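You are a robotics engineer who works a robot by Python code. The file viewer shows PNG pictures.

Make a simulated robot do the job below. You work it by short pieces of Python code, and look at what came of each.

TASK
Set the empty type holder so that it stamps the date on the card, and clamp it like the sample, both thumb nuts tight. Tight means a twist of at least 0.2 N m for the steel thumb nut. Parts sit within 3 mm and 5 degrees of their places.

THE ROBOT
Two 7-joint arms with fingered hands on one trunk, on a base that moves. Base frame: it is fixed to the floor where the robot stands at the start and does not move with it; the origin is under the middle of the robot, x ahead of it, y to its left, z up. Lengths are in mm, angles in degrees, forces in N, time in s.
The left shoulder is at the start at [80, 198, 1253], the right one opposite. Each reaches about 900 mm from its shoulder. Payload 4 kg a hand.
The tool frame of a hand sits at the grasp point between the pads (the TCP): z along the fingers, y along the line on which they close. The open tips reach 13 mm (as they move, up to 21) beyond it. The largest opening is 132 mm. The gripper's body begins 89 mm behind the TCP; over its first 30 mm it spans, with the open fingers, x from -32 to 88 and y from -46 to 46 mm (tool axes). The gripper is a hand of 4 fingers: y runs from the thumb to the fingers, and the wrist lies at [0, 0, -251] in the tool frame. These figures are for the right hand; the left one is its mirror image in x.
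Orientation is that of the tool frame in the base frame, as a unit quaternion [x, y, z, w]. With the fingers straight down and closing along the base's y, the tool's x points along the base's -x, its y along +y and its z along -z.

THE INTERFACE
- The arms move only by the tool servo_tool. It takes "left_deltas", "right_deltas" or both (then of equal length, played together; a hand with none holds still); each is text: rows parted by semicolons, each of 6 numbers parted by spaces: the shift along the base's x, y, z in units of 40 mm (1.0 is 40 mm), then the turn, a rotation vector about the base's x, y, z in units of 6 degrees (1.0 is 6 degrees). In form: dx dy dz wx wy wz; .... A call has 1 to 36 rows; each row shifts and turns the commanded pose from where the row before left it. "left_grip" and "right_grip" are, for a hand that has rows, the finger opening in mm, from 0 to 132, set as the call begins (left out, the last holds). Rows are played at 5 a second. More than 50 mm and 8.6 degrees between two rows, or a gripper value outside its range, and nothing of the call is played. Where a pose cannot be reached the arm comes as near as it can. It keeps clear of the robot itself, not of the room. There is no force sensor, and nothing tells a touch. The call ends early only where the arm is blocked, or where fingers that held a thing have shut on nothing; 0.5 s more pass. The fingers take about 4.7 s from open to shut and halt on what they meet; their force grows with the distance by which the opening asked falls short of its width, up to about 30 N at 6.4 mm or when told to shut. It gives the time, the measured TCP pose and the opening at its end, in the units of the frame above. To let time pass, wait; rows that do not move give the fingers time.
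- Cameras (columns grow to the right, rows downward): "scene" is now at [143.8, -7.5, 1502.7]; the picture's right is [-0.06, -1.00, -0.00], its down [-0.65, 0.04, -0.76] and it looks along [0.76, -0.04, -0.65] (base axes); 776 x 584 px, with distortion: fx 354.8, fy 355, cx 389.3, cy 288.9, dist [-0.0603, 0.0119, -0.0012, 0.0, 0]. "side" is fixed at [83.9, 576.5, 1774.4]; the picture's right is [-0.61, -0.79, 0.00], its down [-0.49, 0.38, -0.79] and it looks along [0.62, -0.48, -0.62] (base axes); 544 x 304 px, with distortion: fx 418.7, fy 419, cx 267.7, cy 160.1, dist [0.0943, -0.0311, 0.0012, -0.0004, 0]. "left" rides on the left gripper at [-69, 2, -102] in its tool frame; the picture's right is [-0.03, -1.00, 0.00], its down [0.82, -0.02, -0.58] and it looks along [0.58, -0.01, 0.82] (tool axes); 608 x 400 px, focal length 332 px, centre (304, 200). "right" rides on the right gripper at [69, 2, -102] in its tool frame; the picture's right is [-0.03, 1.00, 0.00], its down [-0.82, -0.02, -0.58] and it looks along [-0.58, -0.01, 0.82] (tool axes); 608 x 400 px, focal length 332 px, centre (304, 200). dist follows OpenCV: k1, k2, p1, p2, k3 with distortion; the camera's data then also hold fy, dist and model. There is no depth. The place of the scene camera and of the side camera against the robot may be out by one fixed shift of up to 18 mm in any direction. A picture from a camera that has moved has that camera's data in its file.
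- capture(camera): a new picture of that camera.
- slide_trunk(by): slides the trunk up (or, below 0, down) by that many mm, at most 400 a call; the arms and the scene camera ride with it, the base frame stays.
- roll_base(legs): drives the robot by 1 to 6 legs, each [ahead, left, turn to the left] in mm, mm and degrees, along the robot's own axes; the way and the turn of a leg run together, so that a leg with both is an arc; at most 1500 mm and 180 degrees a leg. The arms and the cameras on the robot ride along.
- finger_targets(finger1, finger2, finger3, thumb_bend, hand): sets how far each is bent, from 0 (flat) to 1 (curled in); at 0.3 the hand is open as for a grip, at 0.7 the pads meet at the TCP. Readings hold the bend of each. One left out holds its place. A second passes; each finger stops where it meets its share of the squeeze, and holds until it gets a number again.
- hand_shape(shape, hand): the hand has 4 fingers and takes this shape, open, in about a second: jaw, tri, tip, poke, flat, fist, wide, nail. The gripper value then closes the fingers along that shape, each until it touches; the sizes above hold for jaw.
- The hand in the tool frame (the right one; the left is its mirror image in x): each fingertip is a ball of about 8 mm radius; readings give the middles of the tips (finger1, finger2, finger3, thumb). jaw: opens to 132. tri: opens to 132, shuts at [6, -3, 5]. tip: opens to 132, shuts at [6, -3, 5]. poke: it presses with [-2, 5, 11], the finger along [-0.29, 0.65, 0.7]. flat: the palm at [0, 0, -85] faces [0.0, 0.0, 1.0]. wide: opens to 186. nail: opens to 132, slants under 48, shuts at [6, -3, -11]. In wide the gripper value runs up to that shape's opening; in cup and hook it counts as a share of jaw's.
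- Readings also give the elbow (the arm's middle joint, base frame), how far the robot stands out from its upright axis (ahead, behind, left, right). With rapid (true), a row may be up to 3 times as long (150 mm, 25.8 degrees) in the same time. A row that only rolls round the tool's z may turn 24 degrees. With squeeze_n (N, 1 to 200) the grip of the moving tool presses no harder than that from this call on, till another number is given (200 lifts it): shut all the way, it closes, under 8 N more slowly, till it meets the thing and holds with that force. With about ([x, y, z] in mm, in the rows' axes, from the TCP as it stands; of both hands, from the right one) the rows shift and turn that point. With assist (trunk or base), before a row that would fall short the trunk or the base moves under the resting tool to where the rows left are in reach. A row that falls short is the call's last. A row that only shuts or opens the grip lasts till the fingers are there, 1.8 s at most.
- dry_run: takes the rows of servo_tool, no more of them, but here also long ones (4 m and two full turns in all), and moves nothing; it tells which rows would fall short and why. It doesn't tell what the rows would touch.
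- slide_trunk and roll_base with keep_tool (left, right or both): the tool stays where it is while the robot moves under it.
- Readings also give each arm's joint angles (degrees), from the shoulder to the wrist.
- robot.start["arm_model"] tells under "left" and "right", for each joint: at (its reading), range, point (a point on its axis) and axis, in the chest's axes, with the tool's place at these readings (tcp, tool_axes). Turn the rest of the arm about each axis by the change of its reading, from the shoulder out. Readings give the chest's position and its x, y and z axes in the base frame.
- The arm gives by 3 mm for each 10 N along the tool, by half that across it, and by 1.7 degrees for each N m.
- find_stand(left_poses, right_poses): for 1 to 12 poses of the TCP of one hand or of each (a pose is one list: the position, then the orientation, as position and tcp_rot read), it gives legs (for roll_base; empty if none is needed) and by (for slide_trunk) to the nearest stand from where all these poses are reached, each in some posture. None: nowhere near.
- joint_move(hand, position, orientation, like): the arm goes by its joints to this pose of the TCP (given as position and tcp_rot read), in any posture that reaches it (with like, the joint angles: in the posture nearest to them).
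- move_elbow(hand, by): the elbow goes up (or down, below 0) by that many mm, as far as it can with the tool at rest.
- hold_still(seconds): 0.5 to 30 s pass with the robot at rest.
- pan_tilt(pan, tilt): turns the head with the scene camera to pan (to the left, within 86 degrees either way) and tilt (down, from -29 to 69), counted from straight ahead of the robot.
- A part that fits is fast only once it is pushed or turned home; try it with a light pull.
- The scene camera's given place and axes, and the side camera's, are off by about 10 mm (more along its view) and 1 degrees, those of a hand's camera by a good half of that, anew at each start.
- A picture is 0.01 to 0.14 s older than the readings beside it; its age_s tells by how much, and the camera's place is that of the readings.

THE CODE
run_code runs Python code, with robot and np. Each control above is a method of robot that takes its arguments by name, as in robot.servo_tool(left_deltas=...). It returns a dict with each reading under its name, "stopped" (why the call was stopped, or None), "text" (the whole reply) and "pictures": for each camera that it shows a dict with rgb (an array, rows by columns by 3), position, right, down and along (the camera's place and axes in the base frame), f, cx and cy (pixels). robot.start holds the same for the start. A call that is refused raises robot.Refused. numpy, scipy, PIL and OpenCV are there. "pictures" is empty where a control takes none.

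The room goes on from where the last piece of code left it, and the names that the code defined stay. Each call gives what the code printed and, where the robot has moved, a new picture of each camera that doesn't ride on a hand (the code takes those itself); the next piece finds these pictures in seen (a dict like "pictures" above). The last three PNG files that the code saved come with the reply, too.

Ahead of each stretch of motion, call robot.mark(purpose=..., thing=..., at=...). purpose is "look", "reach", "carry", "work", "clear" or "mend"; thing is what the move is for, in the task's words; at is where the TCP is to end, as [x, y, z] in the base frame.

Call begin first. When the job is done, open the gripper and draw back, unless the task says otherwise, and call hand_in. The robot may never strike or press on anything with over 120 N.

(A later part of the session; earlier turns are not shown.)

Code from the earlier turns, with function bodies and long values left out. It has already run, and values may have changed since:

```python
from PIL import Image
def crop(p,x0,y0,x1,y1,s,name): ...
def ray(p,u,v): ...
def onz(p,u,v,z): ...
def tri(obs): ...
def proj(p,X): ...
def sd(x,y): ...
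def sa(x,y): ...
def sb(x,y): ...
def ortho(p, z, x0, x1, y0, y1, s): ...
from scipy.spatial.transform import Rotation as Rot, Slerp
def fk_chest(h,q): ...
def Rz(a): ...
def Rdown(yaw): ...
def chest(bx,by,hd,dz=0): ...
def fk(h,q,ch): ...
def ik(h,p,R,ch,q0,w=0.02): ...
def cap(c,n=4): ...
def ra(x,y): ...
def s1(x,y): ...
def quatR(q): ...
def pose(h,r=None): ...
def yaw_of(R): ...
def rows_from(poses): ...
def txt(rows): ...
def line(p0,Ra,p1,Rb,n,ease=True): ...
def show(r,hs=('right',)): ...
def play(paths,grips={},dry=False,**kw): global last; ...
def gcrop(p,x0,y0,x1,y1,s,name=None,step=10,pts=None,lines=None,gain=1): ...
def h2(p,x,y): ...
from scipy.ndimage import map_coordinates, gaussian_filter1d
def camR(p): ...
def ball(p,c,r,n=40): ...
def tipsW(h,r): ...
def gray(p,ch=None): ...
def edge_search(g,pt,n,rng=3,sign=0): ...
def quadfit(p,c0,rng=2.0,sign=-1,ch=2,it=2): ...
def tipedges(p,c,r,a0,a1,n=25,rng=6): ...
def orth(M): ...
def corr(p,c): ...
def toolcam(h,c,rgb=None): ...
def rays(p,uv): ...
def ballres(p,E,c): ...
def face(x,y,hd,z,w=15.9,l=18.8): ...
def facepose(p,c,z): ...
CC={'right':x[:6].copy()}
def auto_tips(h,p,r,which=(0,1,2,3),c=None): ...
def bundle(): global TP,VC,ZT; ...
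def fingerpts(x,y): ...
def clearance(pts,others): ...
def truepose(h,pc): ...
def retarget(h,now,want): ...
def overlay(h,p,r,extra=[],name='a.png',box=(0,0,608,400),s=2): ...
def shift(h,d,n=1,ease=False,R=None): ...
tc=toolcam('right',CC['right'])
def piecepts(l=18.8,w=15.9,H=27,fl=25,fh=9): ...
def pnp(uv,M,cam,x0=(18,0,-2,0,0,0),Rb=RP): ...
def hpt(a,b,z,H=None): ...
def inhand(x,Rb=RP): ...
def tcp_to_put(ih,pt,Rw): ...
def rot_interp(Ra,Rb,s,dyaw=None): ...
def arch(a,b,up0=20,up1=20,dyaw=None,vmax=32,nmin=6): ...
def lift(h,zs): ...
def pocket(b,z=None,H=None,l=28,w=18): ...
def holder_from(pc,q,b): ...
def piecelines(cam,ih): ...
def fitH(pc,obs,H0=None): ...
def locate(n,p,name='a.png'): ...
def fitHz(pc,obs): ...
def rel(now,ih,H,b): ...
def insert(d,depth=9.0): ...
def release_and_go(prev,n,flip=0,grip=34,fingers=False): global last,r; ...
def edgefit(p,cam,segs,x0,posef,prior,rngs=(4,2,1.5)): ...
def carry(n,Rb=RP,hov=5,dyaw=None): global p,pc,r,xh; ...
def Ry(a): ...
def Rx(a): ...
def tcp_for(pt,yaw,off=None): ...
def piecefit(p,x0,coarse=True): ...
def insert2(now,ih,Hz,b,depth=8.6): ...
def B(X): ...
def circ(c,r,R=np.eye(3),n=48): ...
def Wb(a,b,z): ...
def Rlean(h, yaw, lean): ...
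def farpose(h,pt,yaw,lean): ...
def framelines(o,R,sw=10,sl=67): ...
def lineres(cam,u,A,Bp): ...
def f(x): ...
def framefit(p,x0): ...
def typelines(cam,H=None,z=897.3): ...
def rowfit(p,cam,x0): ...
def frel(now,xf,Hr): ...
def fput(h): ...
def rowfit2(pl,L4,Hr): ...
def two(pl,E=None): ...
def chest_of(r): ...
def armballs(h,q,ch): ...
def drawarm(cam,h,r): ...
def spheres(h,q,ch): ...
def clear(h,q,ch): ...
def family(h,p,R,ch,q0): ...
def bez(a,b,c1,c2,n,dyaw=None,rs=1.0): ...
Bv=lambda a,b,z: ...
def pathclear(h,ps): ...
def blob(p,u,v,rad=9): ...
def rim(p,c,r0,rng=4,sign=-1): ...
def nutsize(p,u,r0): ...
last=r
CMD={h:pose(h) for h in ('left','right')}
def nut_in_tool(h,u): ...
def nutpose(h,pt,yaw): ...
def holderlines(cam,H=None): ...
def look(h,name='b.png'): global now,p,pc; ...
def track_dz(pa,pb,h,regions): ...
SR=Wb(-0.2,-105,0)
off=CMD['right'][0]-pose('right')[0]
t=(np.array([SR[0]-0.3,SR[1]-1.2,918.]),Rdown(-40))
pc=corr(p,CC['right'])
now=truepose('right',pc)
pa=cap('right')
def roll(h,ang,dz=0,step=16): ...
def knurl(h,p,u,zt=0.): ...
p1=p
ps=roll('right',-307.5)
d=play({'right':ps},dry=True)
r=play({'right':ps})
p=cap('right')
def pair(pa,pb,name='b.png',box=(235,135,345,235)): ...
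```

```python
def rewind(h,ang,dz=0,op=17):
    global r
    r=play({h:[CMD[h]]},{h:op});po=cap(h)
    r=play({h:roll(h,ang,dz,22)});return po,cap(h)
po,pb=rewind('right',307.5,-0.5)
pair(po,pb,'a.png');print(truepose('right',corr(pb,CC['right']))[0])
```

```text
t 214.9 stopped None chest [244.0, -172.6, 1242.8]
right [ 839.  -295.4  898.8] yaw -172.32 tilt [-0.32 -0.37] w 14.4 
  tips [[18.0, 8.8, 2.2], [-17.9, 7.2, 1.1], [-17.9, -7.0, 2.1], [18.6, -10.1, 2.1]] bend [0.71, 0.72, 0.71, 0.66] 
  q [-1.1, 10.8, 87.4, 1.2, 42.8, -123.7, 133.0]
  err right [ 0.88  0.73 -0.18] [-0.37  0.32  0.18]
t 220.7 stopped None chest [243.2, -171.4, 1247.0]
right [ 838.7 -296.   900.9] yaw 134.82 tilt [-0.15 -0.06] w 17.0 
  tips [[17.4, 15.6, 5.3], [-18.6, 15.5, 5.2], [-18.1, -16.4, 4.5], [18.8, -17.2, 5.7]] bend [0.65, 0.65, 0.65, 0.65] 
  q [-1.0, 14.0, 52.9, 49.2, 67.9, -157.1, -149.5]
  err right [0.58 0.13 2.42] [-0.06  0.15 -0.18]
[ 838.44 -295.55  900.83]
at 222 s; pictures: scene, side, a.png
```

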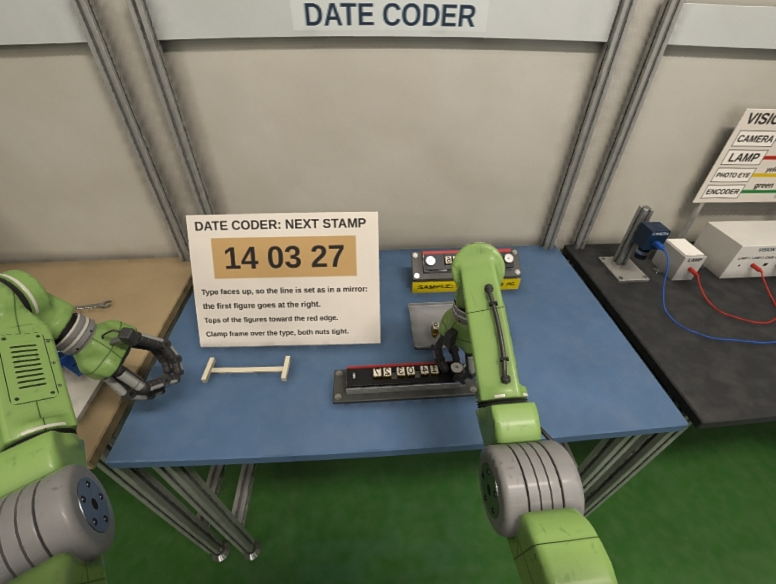

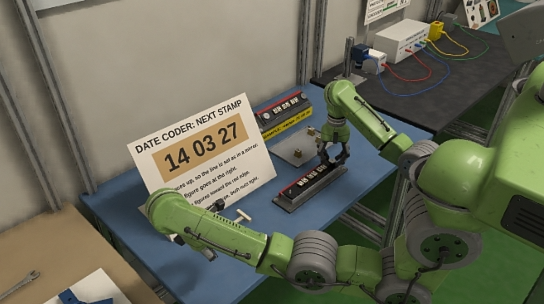

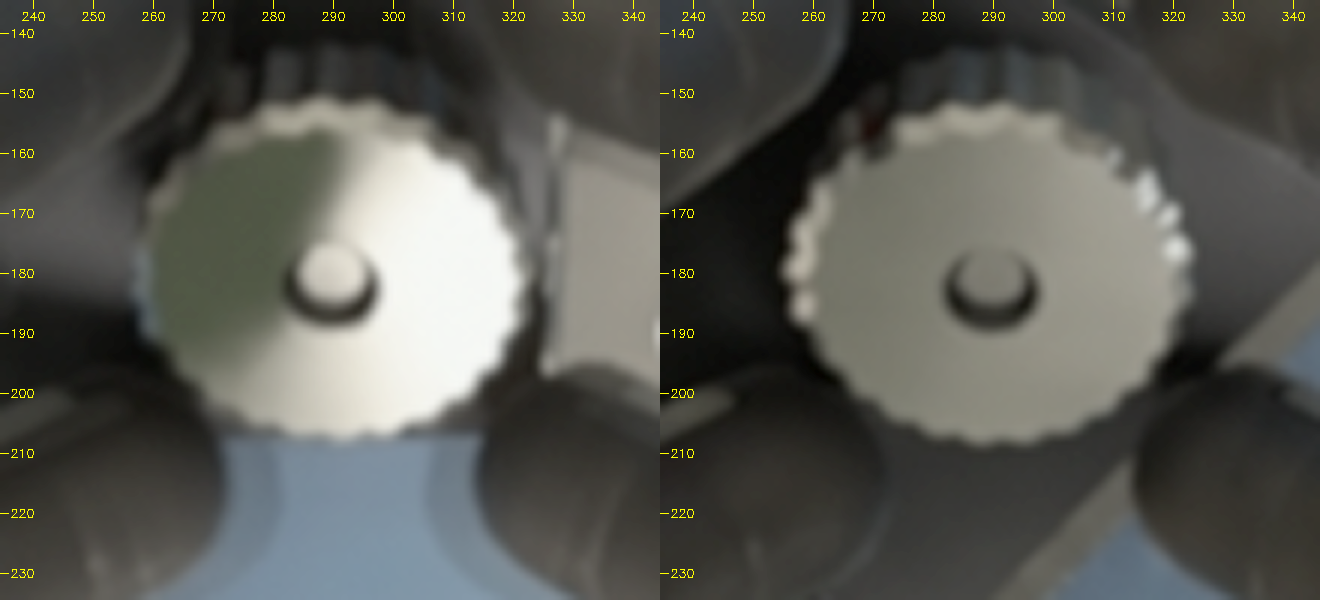

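```python
def stroke(h,ang=-315,dz=-0.6,sq=20):
    global r
    r=play({h:[CMD[h]]},{h:0},squeeze_n=sq);pa=cap(h)
    r=play({h:roll(h,ang,dz)});pb=cap(h);print(truepose(h,corr(pb,CC[h]))[0]);return pa,pb
pa,pb=stroke('right',-322.5);pair(pa,pb,'a.png')
Sx=cap('scene');gcrop(Sx,420,340,500,400,10,'b.png')
```

```text
t 226.0 stopped None chest [242.9, -171.5, 1247.1]
right [ 838.4 -296.1  901. ] yaw 134.82 tilt [-0.26 -0.02] w 0.1 
  tips [[18.1, 4.4, 4.8], [-18.0, 3.2, 4.7], [-18.9, -3.7, 5.2], [18.0, -9.8, 5.8]] bend [0.72, 0.72, 0.72, 0.68] 
  q [-1.0, 14.0, 52.9, 49.2, 67.9, -157.1, -149.5]
  err right [0.28 0.03 2.52] [-0.02  0.26 -0.18]
t 232.3 stopped None chest [243.7, -171.0, 1240.8]
right [ 839.1 -295.5  900.6] yaw 172.09 tilt [-0.12 -0.11] w 0.1 
  tips [[17.9, 4.0, 5.8], [-18.0, 6.8, 6.1], [-17.9, -0.5, 3.5], [18.3, -4.1, 3.3]] bend [0.71, 0.7, 0.73, 0.71] 
  q [-1.0, 10.8, 87.9, 1.2, 43.2, -124.1, 148.7]
  err right [0.98 0.63 2.72] [-0.11  0.12 -0.41]
[ 838.29 -294.63  901.68]
at 235 s; pictures: scene, side, a.png, b.png
```

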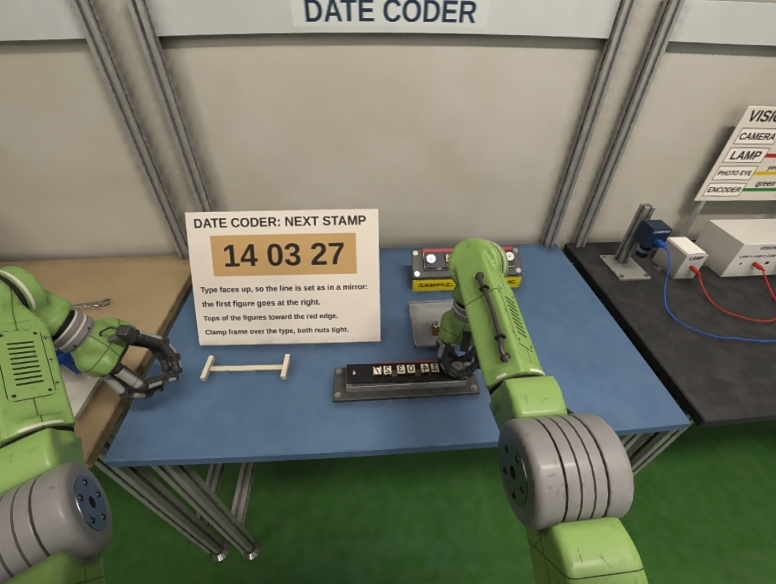

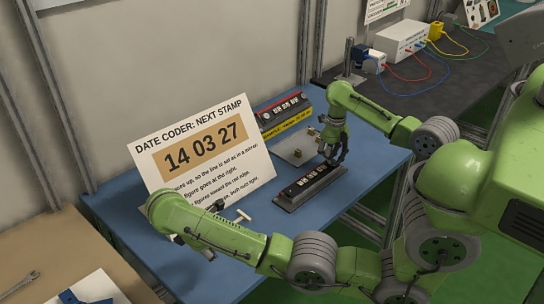

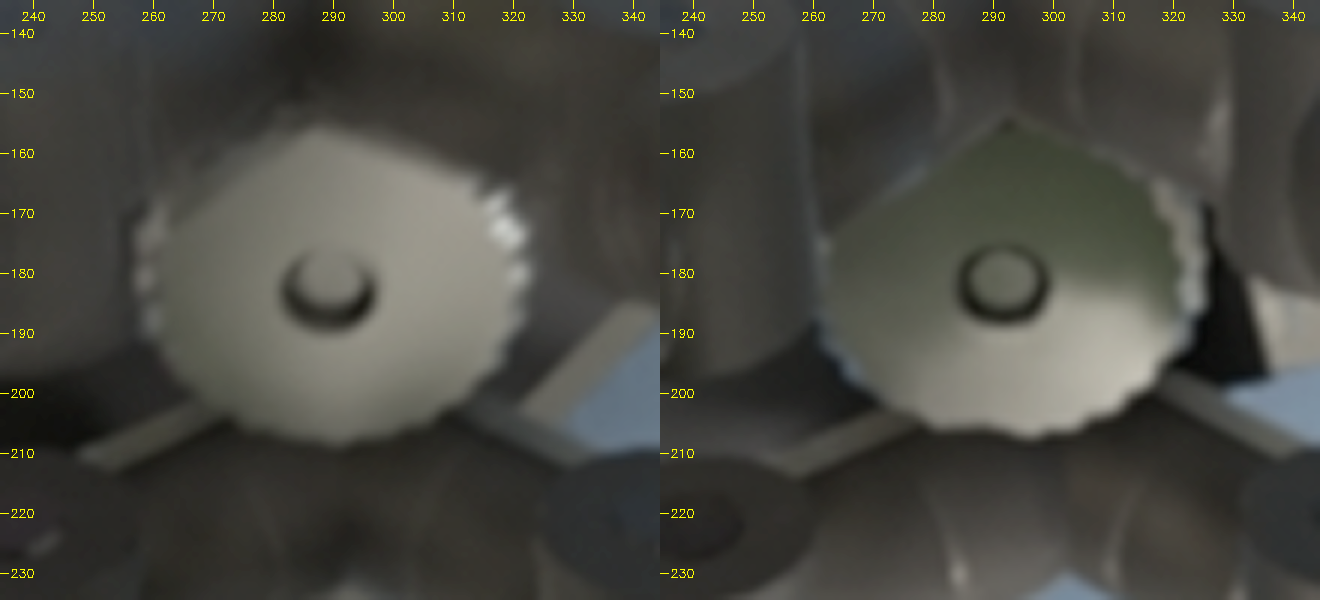

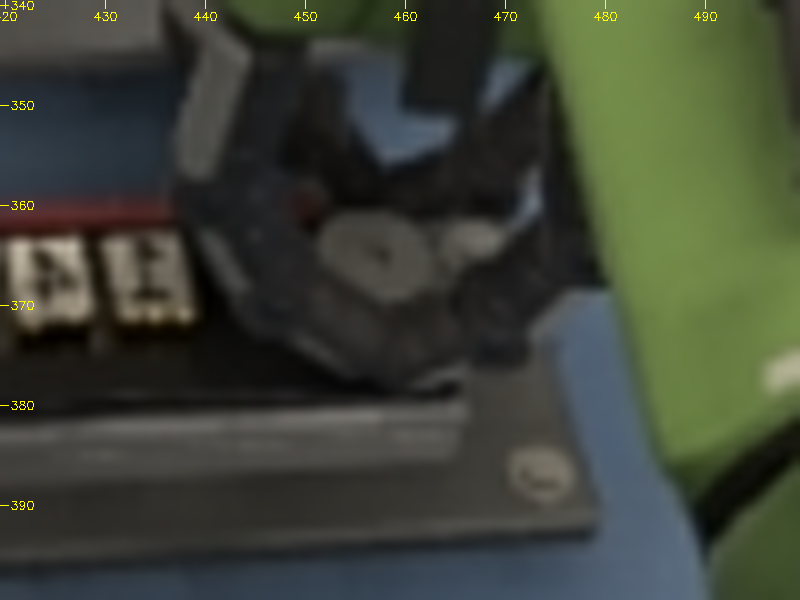

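```python
robot.mark(purpose="work",thing="right thumb nut",at=[838.5,-295,898.5])
po,p1=rewind('right',322.5,dz=-1.2)
pa,pb=stroke('right',-322.5)
print(last['right_fingertips'],last['right_joint angles'])
pair(po,p1,'a.png');pair(pa,pb,'b.png')
```

```text
t 237.2 stopped None chest [242.4, -173.1, 1240.2]
right [ 838.3 -296.9  900.7] yaw 172.32 tilt [-0.24 -0.21] w 18.7 
  tips [[18.1, 16.1, 4.9], [-18.0, 16.1, 4.8], [-18.1, -16.7, 5.3], [18.4, -16.8, 4.8]] bend [0.64, 0.65, 0.65, 0.64] 
  q [-0.9, 10.8, 87.9, 1.1, 43.2, -124.2, 148.4]
  err right [ 0.18 -0.77  2.82] [-0.21  0.24 -0.18]
t 242.4 stopped None chest [247.2, -173.1, 1241.1]
right [ 845.8 -298.4  901.8] yaw 133.59 tilt [0.56 0.14] w 21.0 
  tips [[18.5, 15.7, 4.7], [-17.7, 17.7, 5.3], [-17.8, -34.9, 8.3], [17.7, -16.3, 4.8]] bend [0.65, 0.64, 0.53, 0.65] 
  q [-0.7, 12.6, 58.6, 44.2, 64.0, -152.7, -152.3]
  err right [ 7.68 -2.27  5.12] [ 0.14 -0.56 -1.41]
t 246.0 stopped None chest [247.7, -170.6, 1240.4]
right [ 845.1 -293.2  898.5] yaw 134.10 tilt [0.19 0.17] w 7.0 
  tips [[18.1, 7.2, 3.7], [-17.4, -11.5, -8.4], [-17.9, -37.1, 4.5], [19.1, -2.9, 4.0]] bend [0.71, 0.81, 0.53, 0.7] 
  q [-0.9, 12.6, 58.5, 44.0, 64.3, -152.6, -152.5]
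  err right [6.98 2.93 1.82] [ 0.17 -0.19 -0.9 ]
t 252.6 stopped None chest [243.6, -171.6, 1238.2]
right [ 838.5 -296.3  898.8] yaw 172.20 tilt [ 0.23 -0.02] w 0.0 
  tips [[18.3, 3.8, 2.5], [-16.9, 2.6, 3.6], [-18.2, -3.2, 2.3], [18.0, -4.1, 4.0]] bend [0.72, 0.72, 0.72, 0.7] 
  q [-0.9, 10.6, 88.0, 1.2, 43.1, -123.8, 148.5]
  err right [ 0.38 -0.17  2.72] [-0.01 -0.23 -0.3 ]
[ 839.42 -295.78  898.53]
[[18.3, 3.8, 2.5], [-16.9, 2.6, 3.6], [-18.2, -3.2, 2.3], [18.0, -4.1, 4.0]] [-0.9, 10.6, 88.0, 1.2, 43.1, -123.8, 148.5]
at 254 s; pictures: scene, side, a.png, b.png
```

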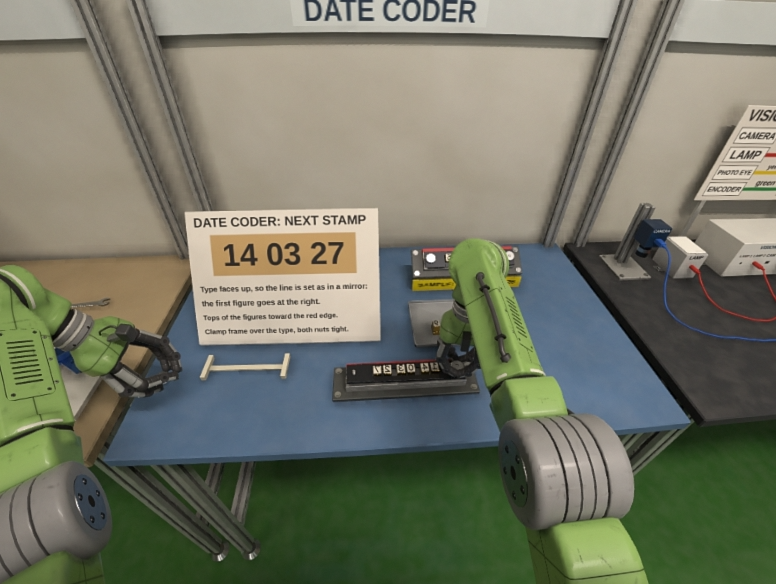

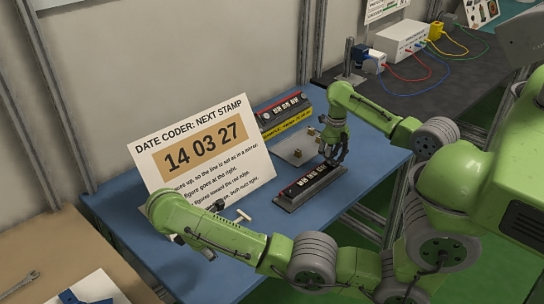

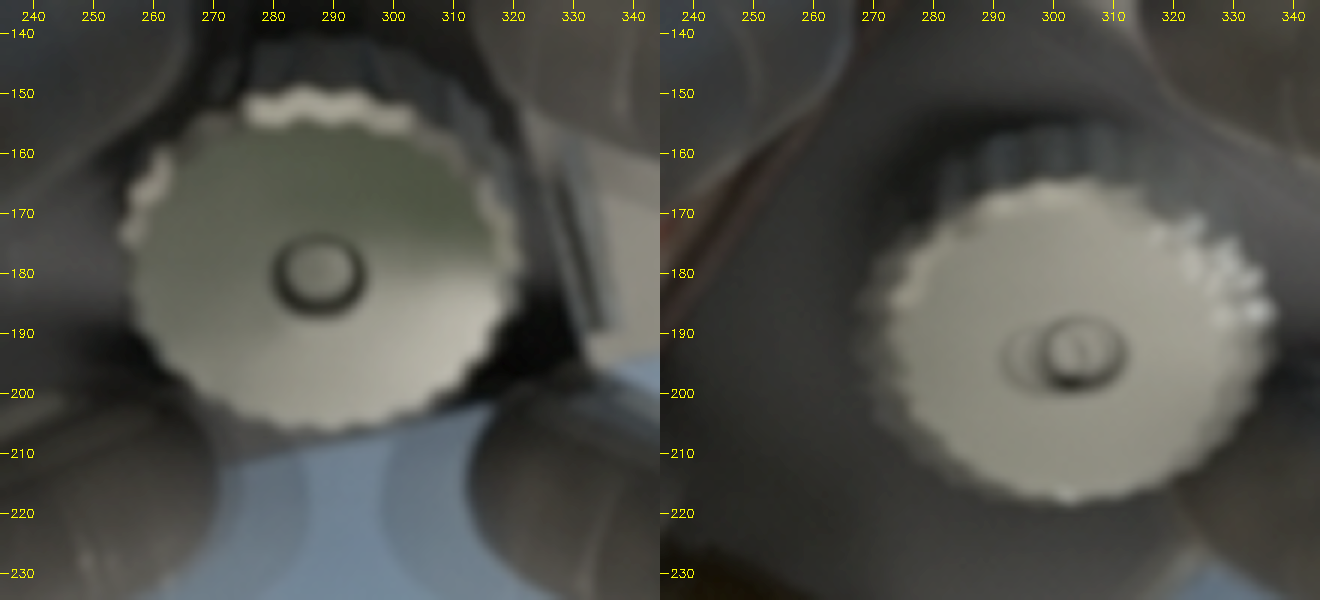

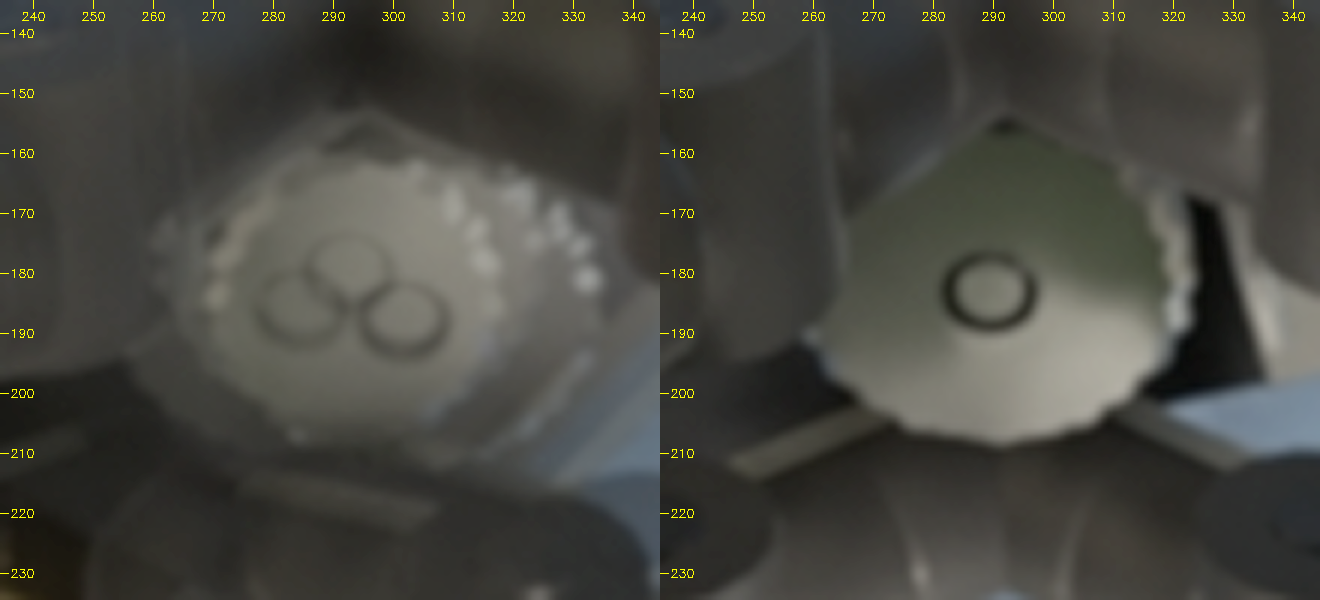

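```python
ps=cap('scene');pr=cap('right')
gcrop(ps,320,300,500,420,7,'a.png',gain=1.3)
gcrop(pr,0,0,608,400,2,'b.png',50,gain=1.4)
print(robot.start['arm_model']['right'])
```

```text
{'at': [16.68, 8.07, 84.96, 24.2, 70.9, -160.32, -35.79], 'range': [[-107.0, 107.0], [-66.0, 124.0], [-26.0, 95.0], [2.0, 147.0], [-164.0, 164.0], [-164.0, 164.0], [-172.0, 172.0]], 'point': [[76.5, -196.6, 100.5], [76.8, -196.6, 0.5], [99.8, -203.5, -165.7], [258.5, -251.1, -120.5], [357.4, -280.7, -107.6], [533.9, -333.6, -12.2], [534.2, -333.6, -82.2]], 'axis': [[0.0026, -0.0007, -1.0], [-0.287, -0.9579, 0.0], [-0.287, -0.9579, 0.0], [-0.287, -0.9579, 0.0], [0.8507, -0.2549, 0.4598], [0.7046, -0.5069, -0.4967], [0.0043, -0.0009, -1.0]], 'slides': [False, False, False, False, False, False, False], 'tcp': [535.0, -333.8, -263.5], 'tool_axes': [[-1.0, 0.0, -0.0043], [0.0, 1.0, -0.0009], [0.0043, -0.0009, -1.0]]}
at 259 s; pictures: a.png, b.png
```

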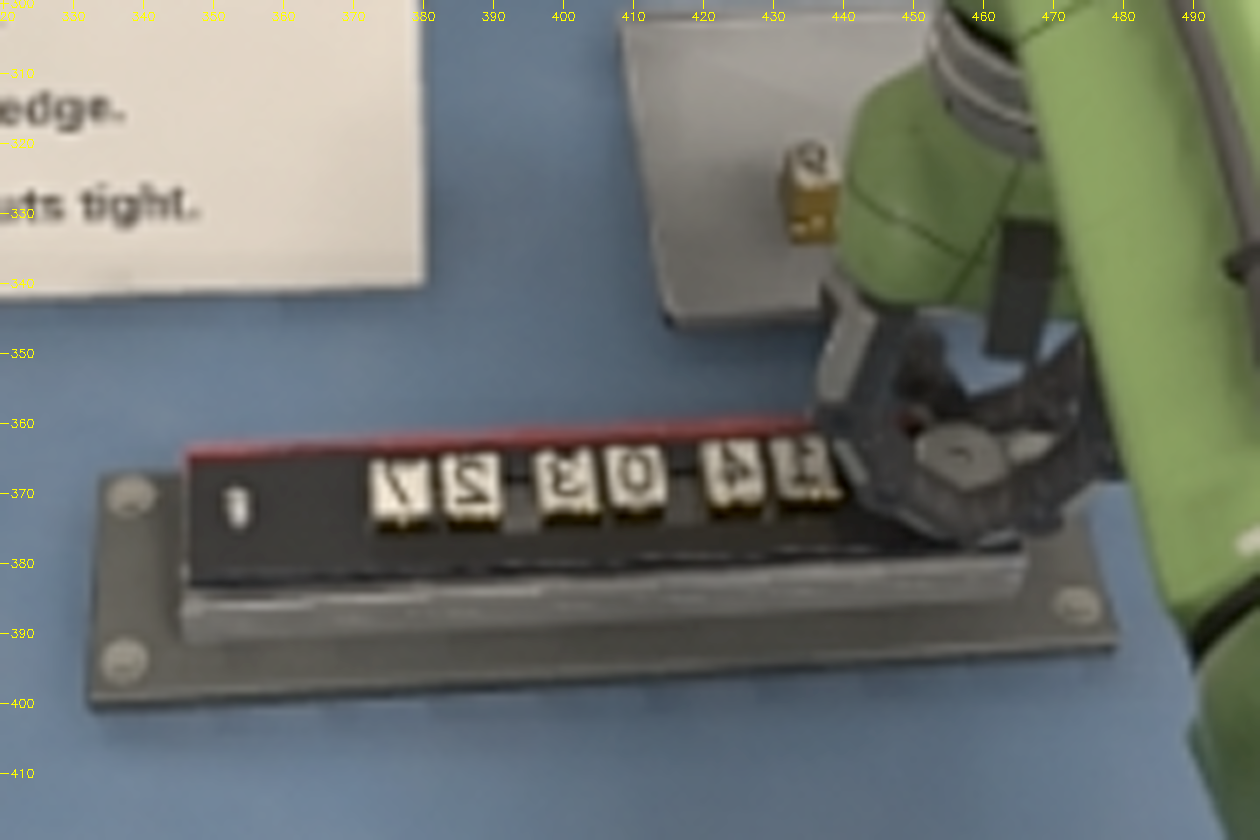

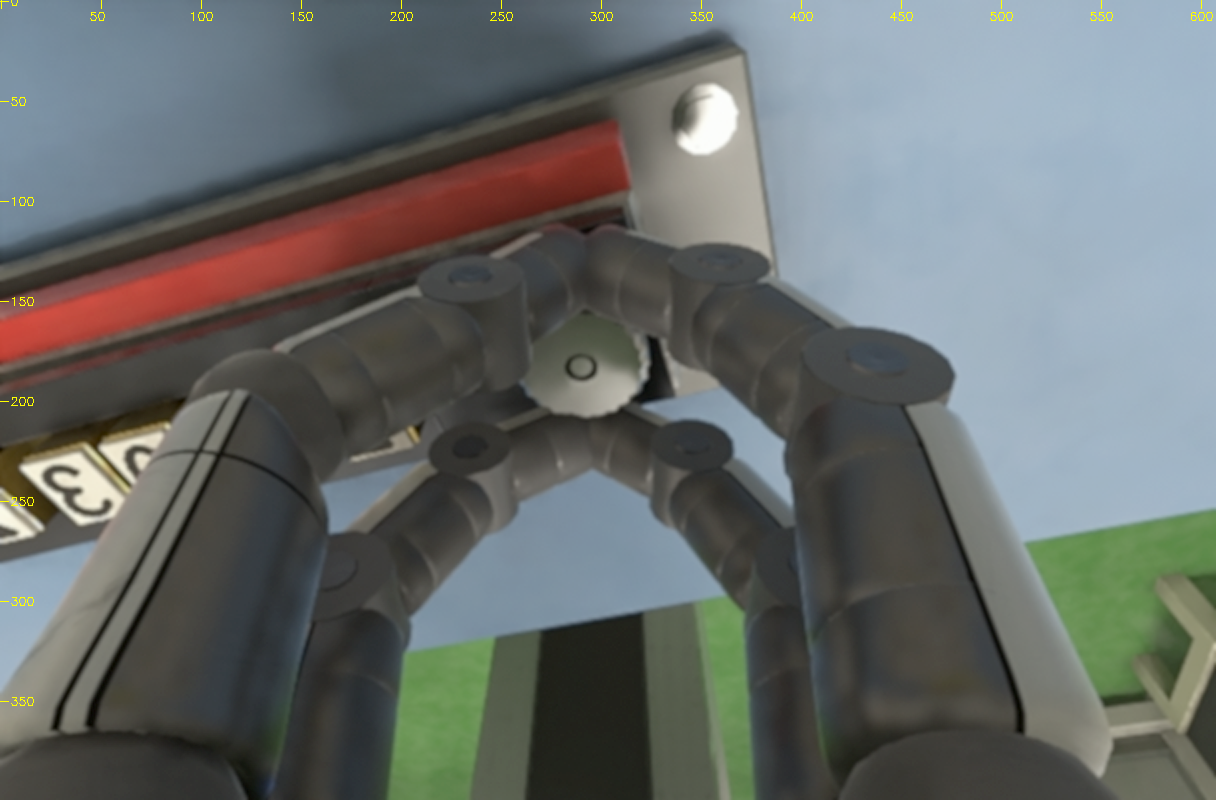

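```python
t=toolcam('right',CC['right'])
print(t['position'])
for u in [(289.5,183.2),(287.7,180.5)]:
    d=rays(t,np.array(u))[0]
    for zt in (0,2,4,6): print(u,zt,t['position']+d*(zt-t['position'][2])/d[2])
pc=corr(pr,CC['right'])
gcrop(pr,220,90,380,240,7,'a.png',10,gain=1.5,lines=holderlines(pc))
print(knurl('right',pr,(289.5,183.2),3),knurl('right',po,(287.7,180.5),4))
```

```text
[  68.6     4.87 -107.5 ]
(289.5, 183.2) 0 [ 0.8  -0.72  0.  ]
(289.5, 183.2) 2 [-0.46 -0.83  2.  ]
(289.5, 183.2) 4 [-1.72 -0.93  4.  ]
(289.5, 183.2) 6 [-2.98 -1.04  6.  ]
(287.7, 180.5) 0 [ 2.03 -1.36  0.  ]
(287.7, 180.5) 2 [ 0.79 -1.48  2.  ]
(287.7, 180.5) 4 [-0.45 -1.59  4.  ]
(287.7, 180.5) 6 [-1.69 -1.71  6.  ]
(np.float64(3.1), np.float64(1.6)) (np.float64(1.9), np.float64(2.9))
at 259 s; pictures: a.png
```

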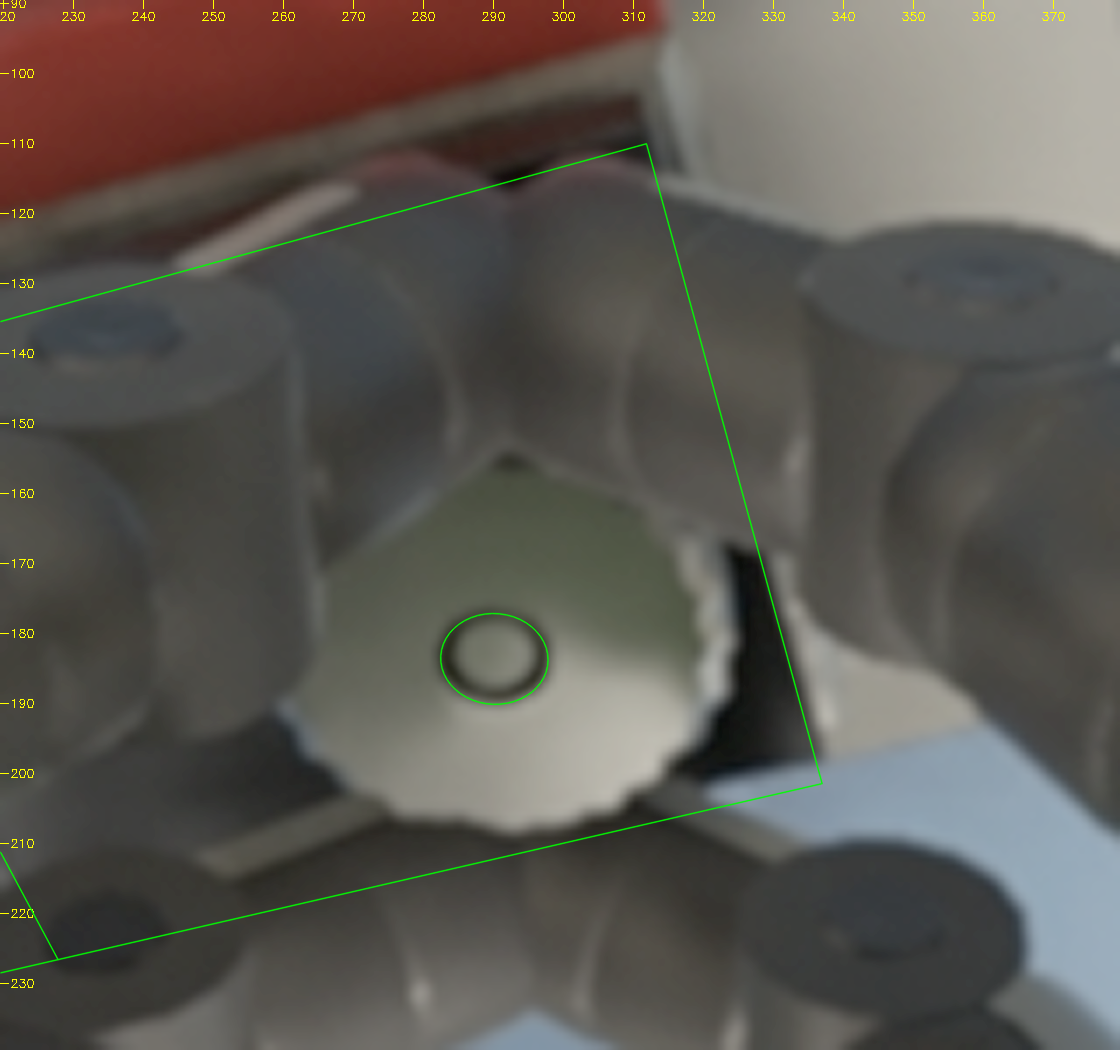

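```python
def rewind(h,ang,dz=0,op=16,up=1.5):
    global r
    r=play({h:[CMD[h]]},{h:op});po=cap(h,2)
    ps=roll(h,ang,dz,22);n=len(ps)
    ps=[(p_+[0,0,up*min(1,(n-1-i)/2.)],R_) for i,(p_,R_) in enumerate(ps)]
    r=play({h:ps});return po,cap(h,2)
po,p1=rewind('right',277.5,dz=0.6)
ok=max(abs(abs(t_[1])-16) for t_ in last['right_fingertips'])<3 and np.linalg.norm((pose('right')[0]-CMD['right'][0])[:2])<3
if ok:
    pa,pb=stroke('right',-277.5,dz=-0.4)
    pair(pa,pb,'b.png')
pair(po,p1,'a.png')
```

```text
t 262.0 stopped None chest [243.3, -171.9, 1238.2]
right [ 839.1 -295.9  900.1] yaw 172.32 tilt [ 0.11 -0.01] w 17.8 
  tips [[18.0, 15.7, 5.4], [-18.6, 16.1, 6.2], [-17.6, -18.2, 5.2], [18.3, -16.7, 5.9]] bend [0.65, 0.65, 0.64, 0.65] 
  q [-0.9, 10.8, 88.0, 1.2, 43.2, -124.0, 148.4]
  err right [0.98 0.23 4.02] [-0.01 -0.11 -0.18]
t 266.0 stopped None chest [243.1, -172.5, 1240.6]
right [ 839.3 -295.8  900.3] yaw 90.00 tilt [-0.24 -0.08] w 15.5 
  tips [[18.0, 15.7, 5.4], [-17.9, 15.4, 4.8], [-18.2, -16.1, 4.6], [18.6, -15.1, 5.2]] bend [0.65, 0.65, 0.65, 0.66] 
  q [-0.8, 12.4, 59.9, 41.9, 63.6, -152.1, -109.1]
  err right [1.18 0.33 3.62] [-0.08  0.24  0.  ]
t 268.6 stopped None chest [243.3, -172.4, 1240.6]
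right [ 838.6 -295.5  897.2] yaw 90.00 tilt [-0.16  0.  ] w 0.3 
  tips [[17.3, 4.7, 3.1], [-17.7, 5.3, 4.0], [-17.8, -5.0, 3.9], [18.7, -2.1, 4.2]] bend [0.72, 0.72, 0.72, 0.7] 
  q [-0.9, 12.1, 59.9, 42.3, 63.5, -152.0, -109.2]
  err right [0.48 0.63 0.52] [0.   0.16 0.  ]
t 275.1 stopped stopped in row 18 (right hand): the arm was blocked; the commanded pose is now the measured one chest [242.0, -170.7, 1236.1]
right [ 819.3 -291.4  899.5] yaw -158.55 tilt [-2.74 -0.29] w 5.3 
  tips [[17.5, -8.0, -7.6], [-19.0, 6.1, -0.7], [-18.3, -4.3, -0.8], [8.5, -4.5, 3.0]] bend [0.8, 0.72, 0.73, 0.71] 
  q [-1.6, 8.8, 90.4, 1.1, 46.7, -129.3, 123.3]
  err right [-18.82   4.73   3.22] [ 0.41  2.76 28.94]
clock: 275.1
left_position: [737.5, 239.0, 959.0]
left_tcp_rot: [0.7, 0.665, -0.083, 0.247]
left_gripper_width: 8.5
left_shape: jaw
left_bend: [0.71, 0.66, 0.61, 0.71]
left_fingertips: [[-18.6, 7.3, 4.2], [17.8, 15.3, 4.9], [17.6, -24.0, 5.0], [-17.8, -6.0, 4.4]]
left_joint angles: [33.2, 12.1, 73.3, 27.2, 143.3, 159.1, 81.8]
left_elbow: [455.8, 161.3, 1092.5]
right_position: [819.3, -291.4, 899.5]
right_tcp_rot: [0.982, 0.186, -0.024, -0.002]
right_gripper_width: 5.3
right_shape: tip
right_bend: [0.8, 0.72, 0.73, 0.71]
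right_fingertips: [[17.5, -8.0, -7.6], [-19.0, 6.1, -0.7], [-18.3, -4.3, -0.8], [8.5, -4.5, 3.0]]
right_joint angles: [-1.6, 8.8, 90.4, 1.1, 46.7, -129.3, 123.3]
right_elbow: [526.8, -334.7, 1129.9]
right joints allow a turn about the tool's z of: [40.0, -320.0]
trunk travel left (down, up): [-645.0, 195.0]
robot x, y, heading: [239.5, -174.5, 6.6]
stands out: [663.0, 275.0, 533.0, 275.0]
chest position: [242.0, -170.7, 1236.1]
chest axes: [[0.9936, 0.1127, -0.0019], [-0.1127, 0.9936, -0.0019], [0.0017, 0.0021, 1.0]]
head pan, tilt: [-3.3, 40.2]
stopped in row 18 (right hand): the arm was blocked; the commanded pose is now the measured one
[ 817.92 -288.95  900.32]
at 277 s; pictures: scene, side, b.png, a.png
```

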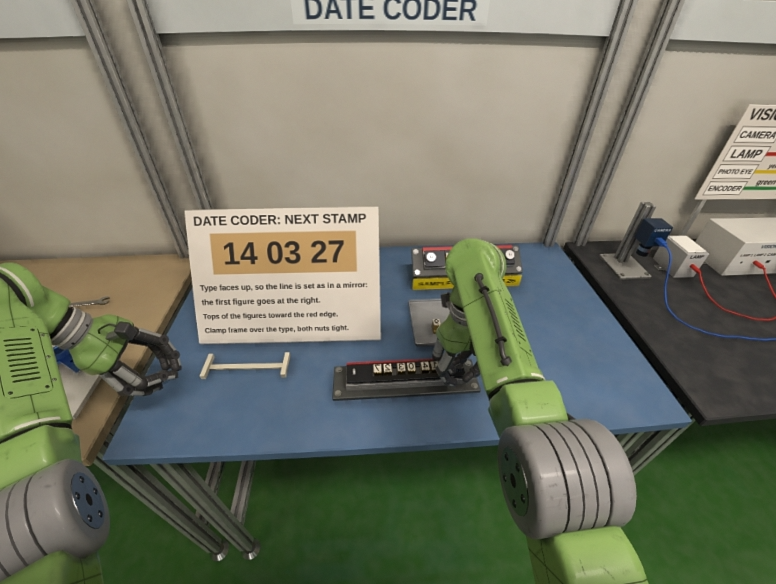

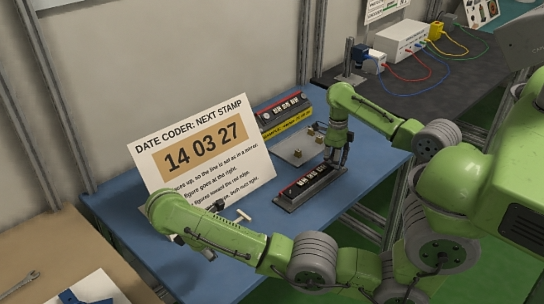

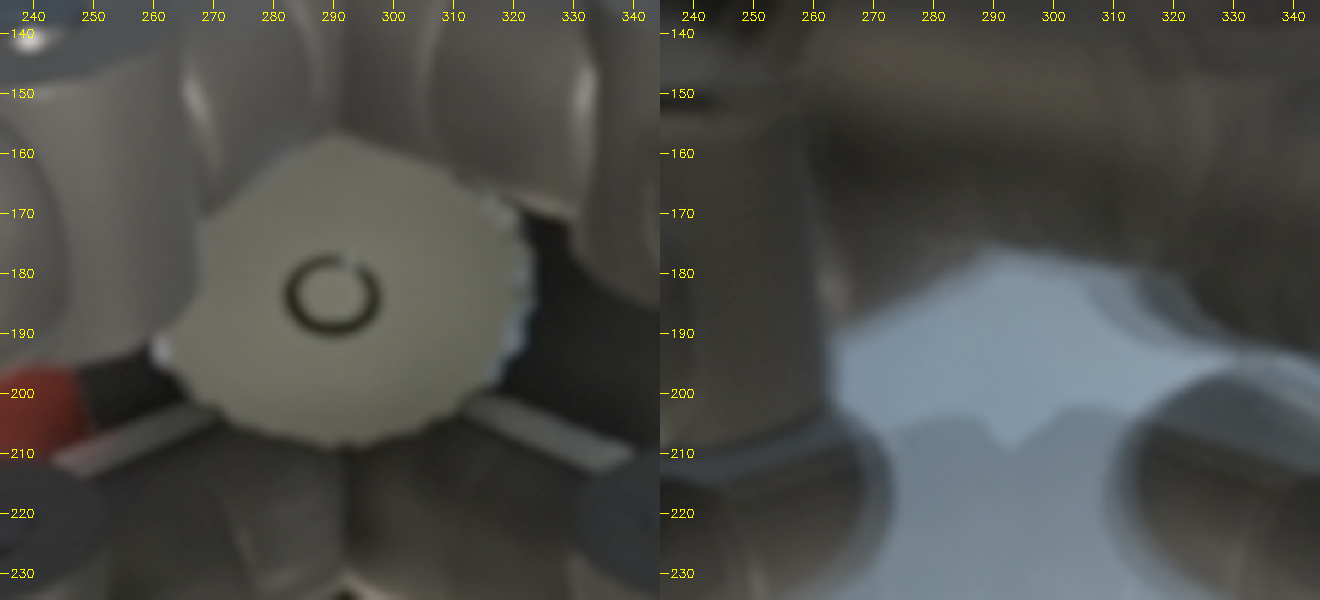

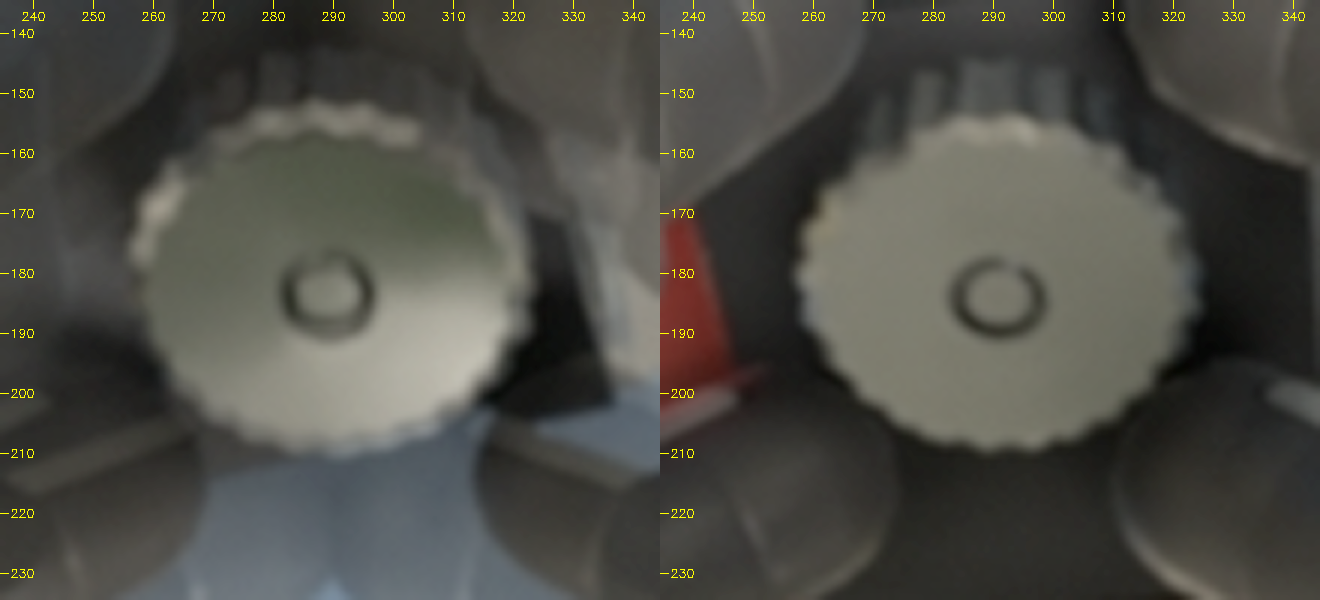

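```python
ps=cap('scene');pr=cap('right');rr_=robot.capture(camera='side')
print(rr_['text'])
gcrop(ps,320,300,500,420,7,'a.png',gain=1.3)
gcrop(pr,0,0,608,400,2,'b.png',50,gain=1.4)
```

```text
taken
at 282 s; pictures: a.png, b.png
```

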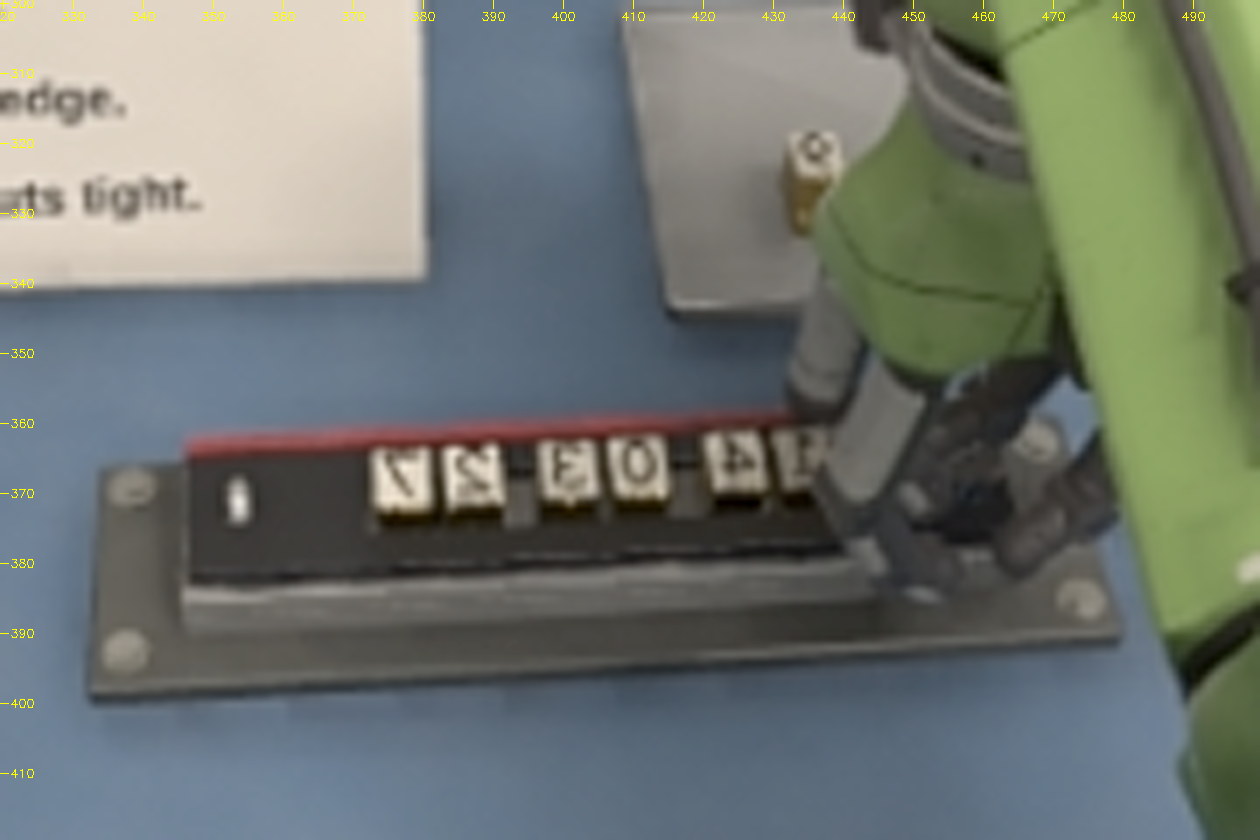

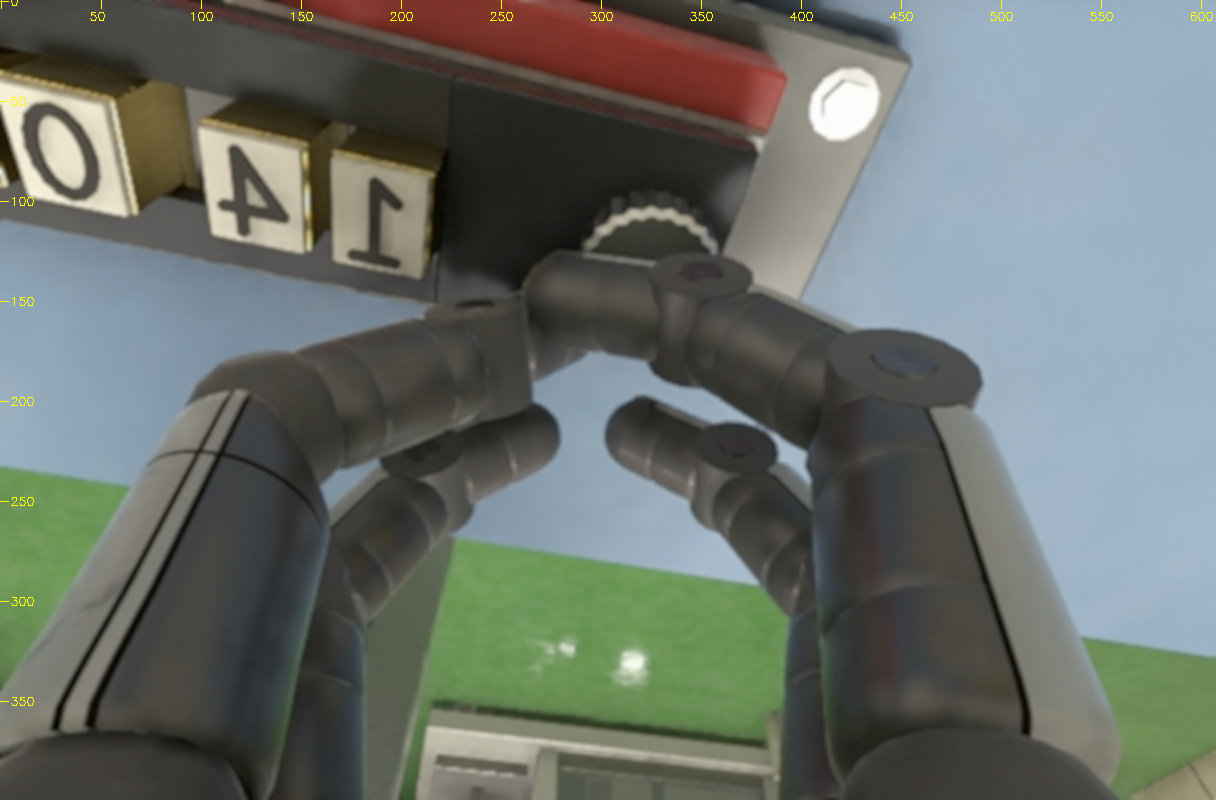

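```python
t=toolcam('right',CC['right'])
def at_x(u,x):
    d=rays(t,np.array(u,float))[0];return t['position']+d*(x-t['position'][0])/d[0]
for hl in (8,9,10,11,12):
    print(hl,'f1',at_x((359,131),18+hl),'f2',at_x((346,217),-17.5+hl),'th',at_x((235,138.5),18+hl),'f3',at_x((235,223.5),-18+hl),
      'rad',np.linalg.norm(at_x((335,130),18+hl)-at_x((384,134),18+hl))/2)
for hl in (9,10,11): print('mid joint',at_x((438,181),18+hl))
stop_pose=pose('right')
r=robot.hold_still(seconds=0.5);last=r;show(r,('right','left'))
```

```text
8 f1 [26.   22.32 -9.97] f2 [-9.5  20.53 -8.29] th [ 26.   -15.91 -14.06] f3 [-10.   -21.28 -10.53] rad 7.593268519095106
9 f1 [ 27.    21.91 -12.26] f2 [-8.5  20.33 -9.56] th [ 27.   -15.42 -16.25] f3 [ -9.   -20.94 -11.76] rad 7.415016856137579
10 f1 [ 28.    21.5  -14.55] f2 [ -7.5   20.13 -10.83] th [ 28.   -14.93 -18.44] f3 [ -8.   -20.61 -12.99] rad 7.236765193180055
11 f1 [ 29.    21.09 -16.84] f2 [ -6.5   19.93 -12.1 ] th [ 29.   -14.44 -20.64] f3 [ -7.   -20.28 -14.23] rad 7.05851353022253
12 f1 [ 30.    20.68 -19.13] f2 [ -5.5   19.73 -13.37] th [ 30.   -13.96 -22.83] f3 [ -6.   -19.94 -15.46] rad 6.880261867265009
mid joint [ 27.    36.19 -41.61]
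mid joint [ 28.    35.43 -43.2 ]
mid joint [ 29.    34.68 -44.78]
t 284.2 stopped None chest [241.6, -170.8, 1236.3]
right [ 818.1 -289.7  901.2] yaw -158.66 tilt [-2.59 -0.49] w 0.4 
  tips [[18.2, -4.5, -3.8], [-18.3, 8.5, 4.9], [-17.8, -9.8, 4.7], [9.1, -4.2, 5.2]] bend [0.77, 0.7, 0.69, 0.7] 
  q [-1.8, 8.5, 90.9, 1.2, 46.7, -129.6, 123.7]
left [736.5 238.8 959.3] yaw -92.94 tilt [ 12.16 -26.13] w 8.5 
  tips [[-18.6, 7.3, 4.2], [17.8, 15.3, 4.9], [17.6, -24.0, 5.0], [-17.8, -6.0, 4.4]] bend [0.71, 0.66, 0.61, 0.71] 
  q [33.3, 12.1, 73.3, 27.2, 143.4, 159.0, 81.8]
at 284 s; pictures: scene, side
```

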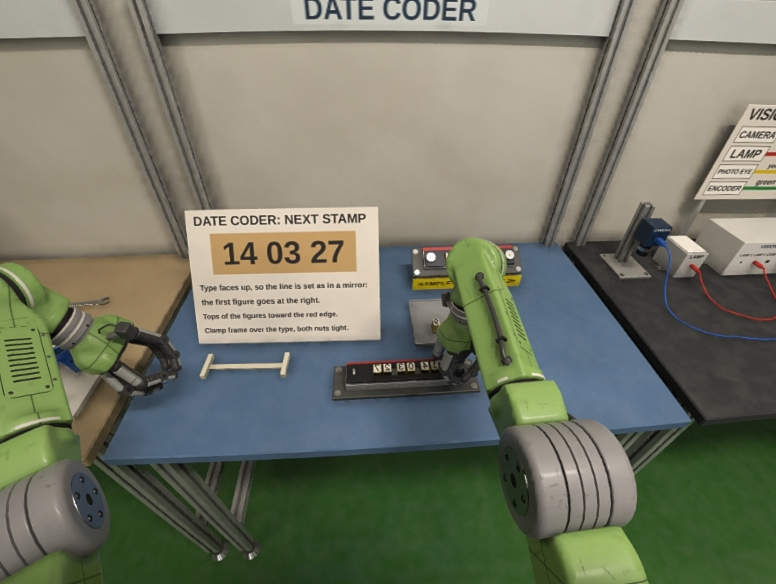

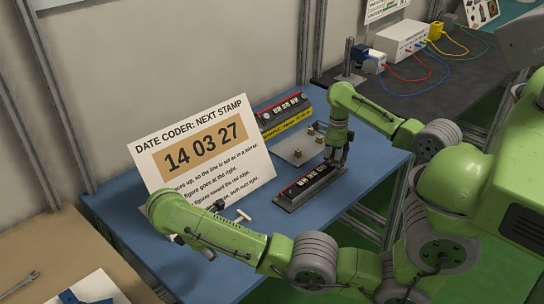

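```python
CMD['right']=stop_pose
robot.mark(purpose="mend",thing="right thumb nut",at=[838.6,-295.5,914])
p0,R0=CMD['right']
tgt=np.array([838.1,-296.1,912.])
y0=-158.55;y1=60.
ps=[(p0+[0,0,6],R0),(p0+[1,0,13],R0)]
n=16
tl=Rot.from_matrix(R0@Rdown(y0).T).as_rotvec()
yaws=[y0+7,y0+14,y0+21]+list(np.linspace(y0+21,y1,11)[1:])
for i,yw in enumerate(yaws):
    s=min(1,(i+1)/3)
    ps.append(((p0+[1,0,14])*(1-s)+tgt*s,Rot.from_rotvec(tl*(1-s)).as_matrix()@Rdown(yw)))
play({'right':ps},dry=True)
r=play({'right':ps},{'right':16})
pr=cap('right');pc=corr(pr,CC['right'])
gcrop(pr,0,0,608,400,2,'b.png',50,gain=1.4,lines=holderlines(pc))
u=proj(pc,hpt(0,-105,896,None))[0].astype(int)
gcrop(pr,u[0]-45,u[1]-45,u[0]+45,u[1]+35,12,'a.png',10,gain=1.3)
```

```text
right hand would fall short: row 4, 5, 6, 7, 8, 9, 10 (row 4: joint 4, 7 at its end (1 is at the shoulder); short by 5.0 mm and 42.0 degrees; another posture of the arm reaches the last pose; with assist the robot looks for a place from which the rows are in reach)
right fingertips at the last pose, as now bent (base frame): [[834.0, -277.0, 913.0], [839.0, -315.0, 908.0], [829.0, -313.0, 908.0], [834.0, -286.0, 906.0]]
Traceback (most recent call last):
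  File "code92", line 14, in <module>
    r=play({'right':ps},{'right':16})
  File "code9", line 11, in play
    r=robot.servo_tool(**a,**kw);last=r
Refused: row 3 steps farther than a row can; nothing moved
at 285 s; pictures: scene, side
```

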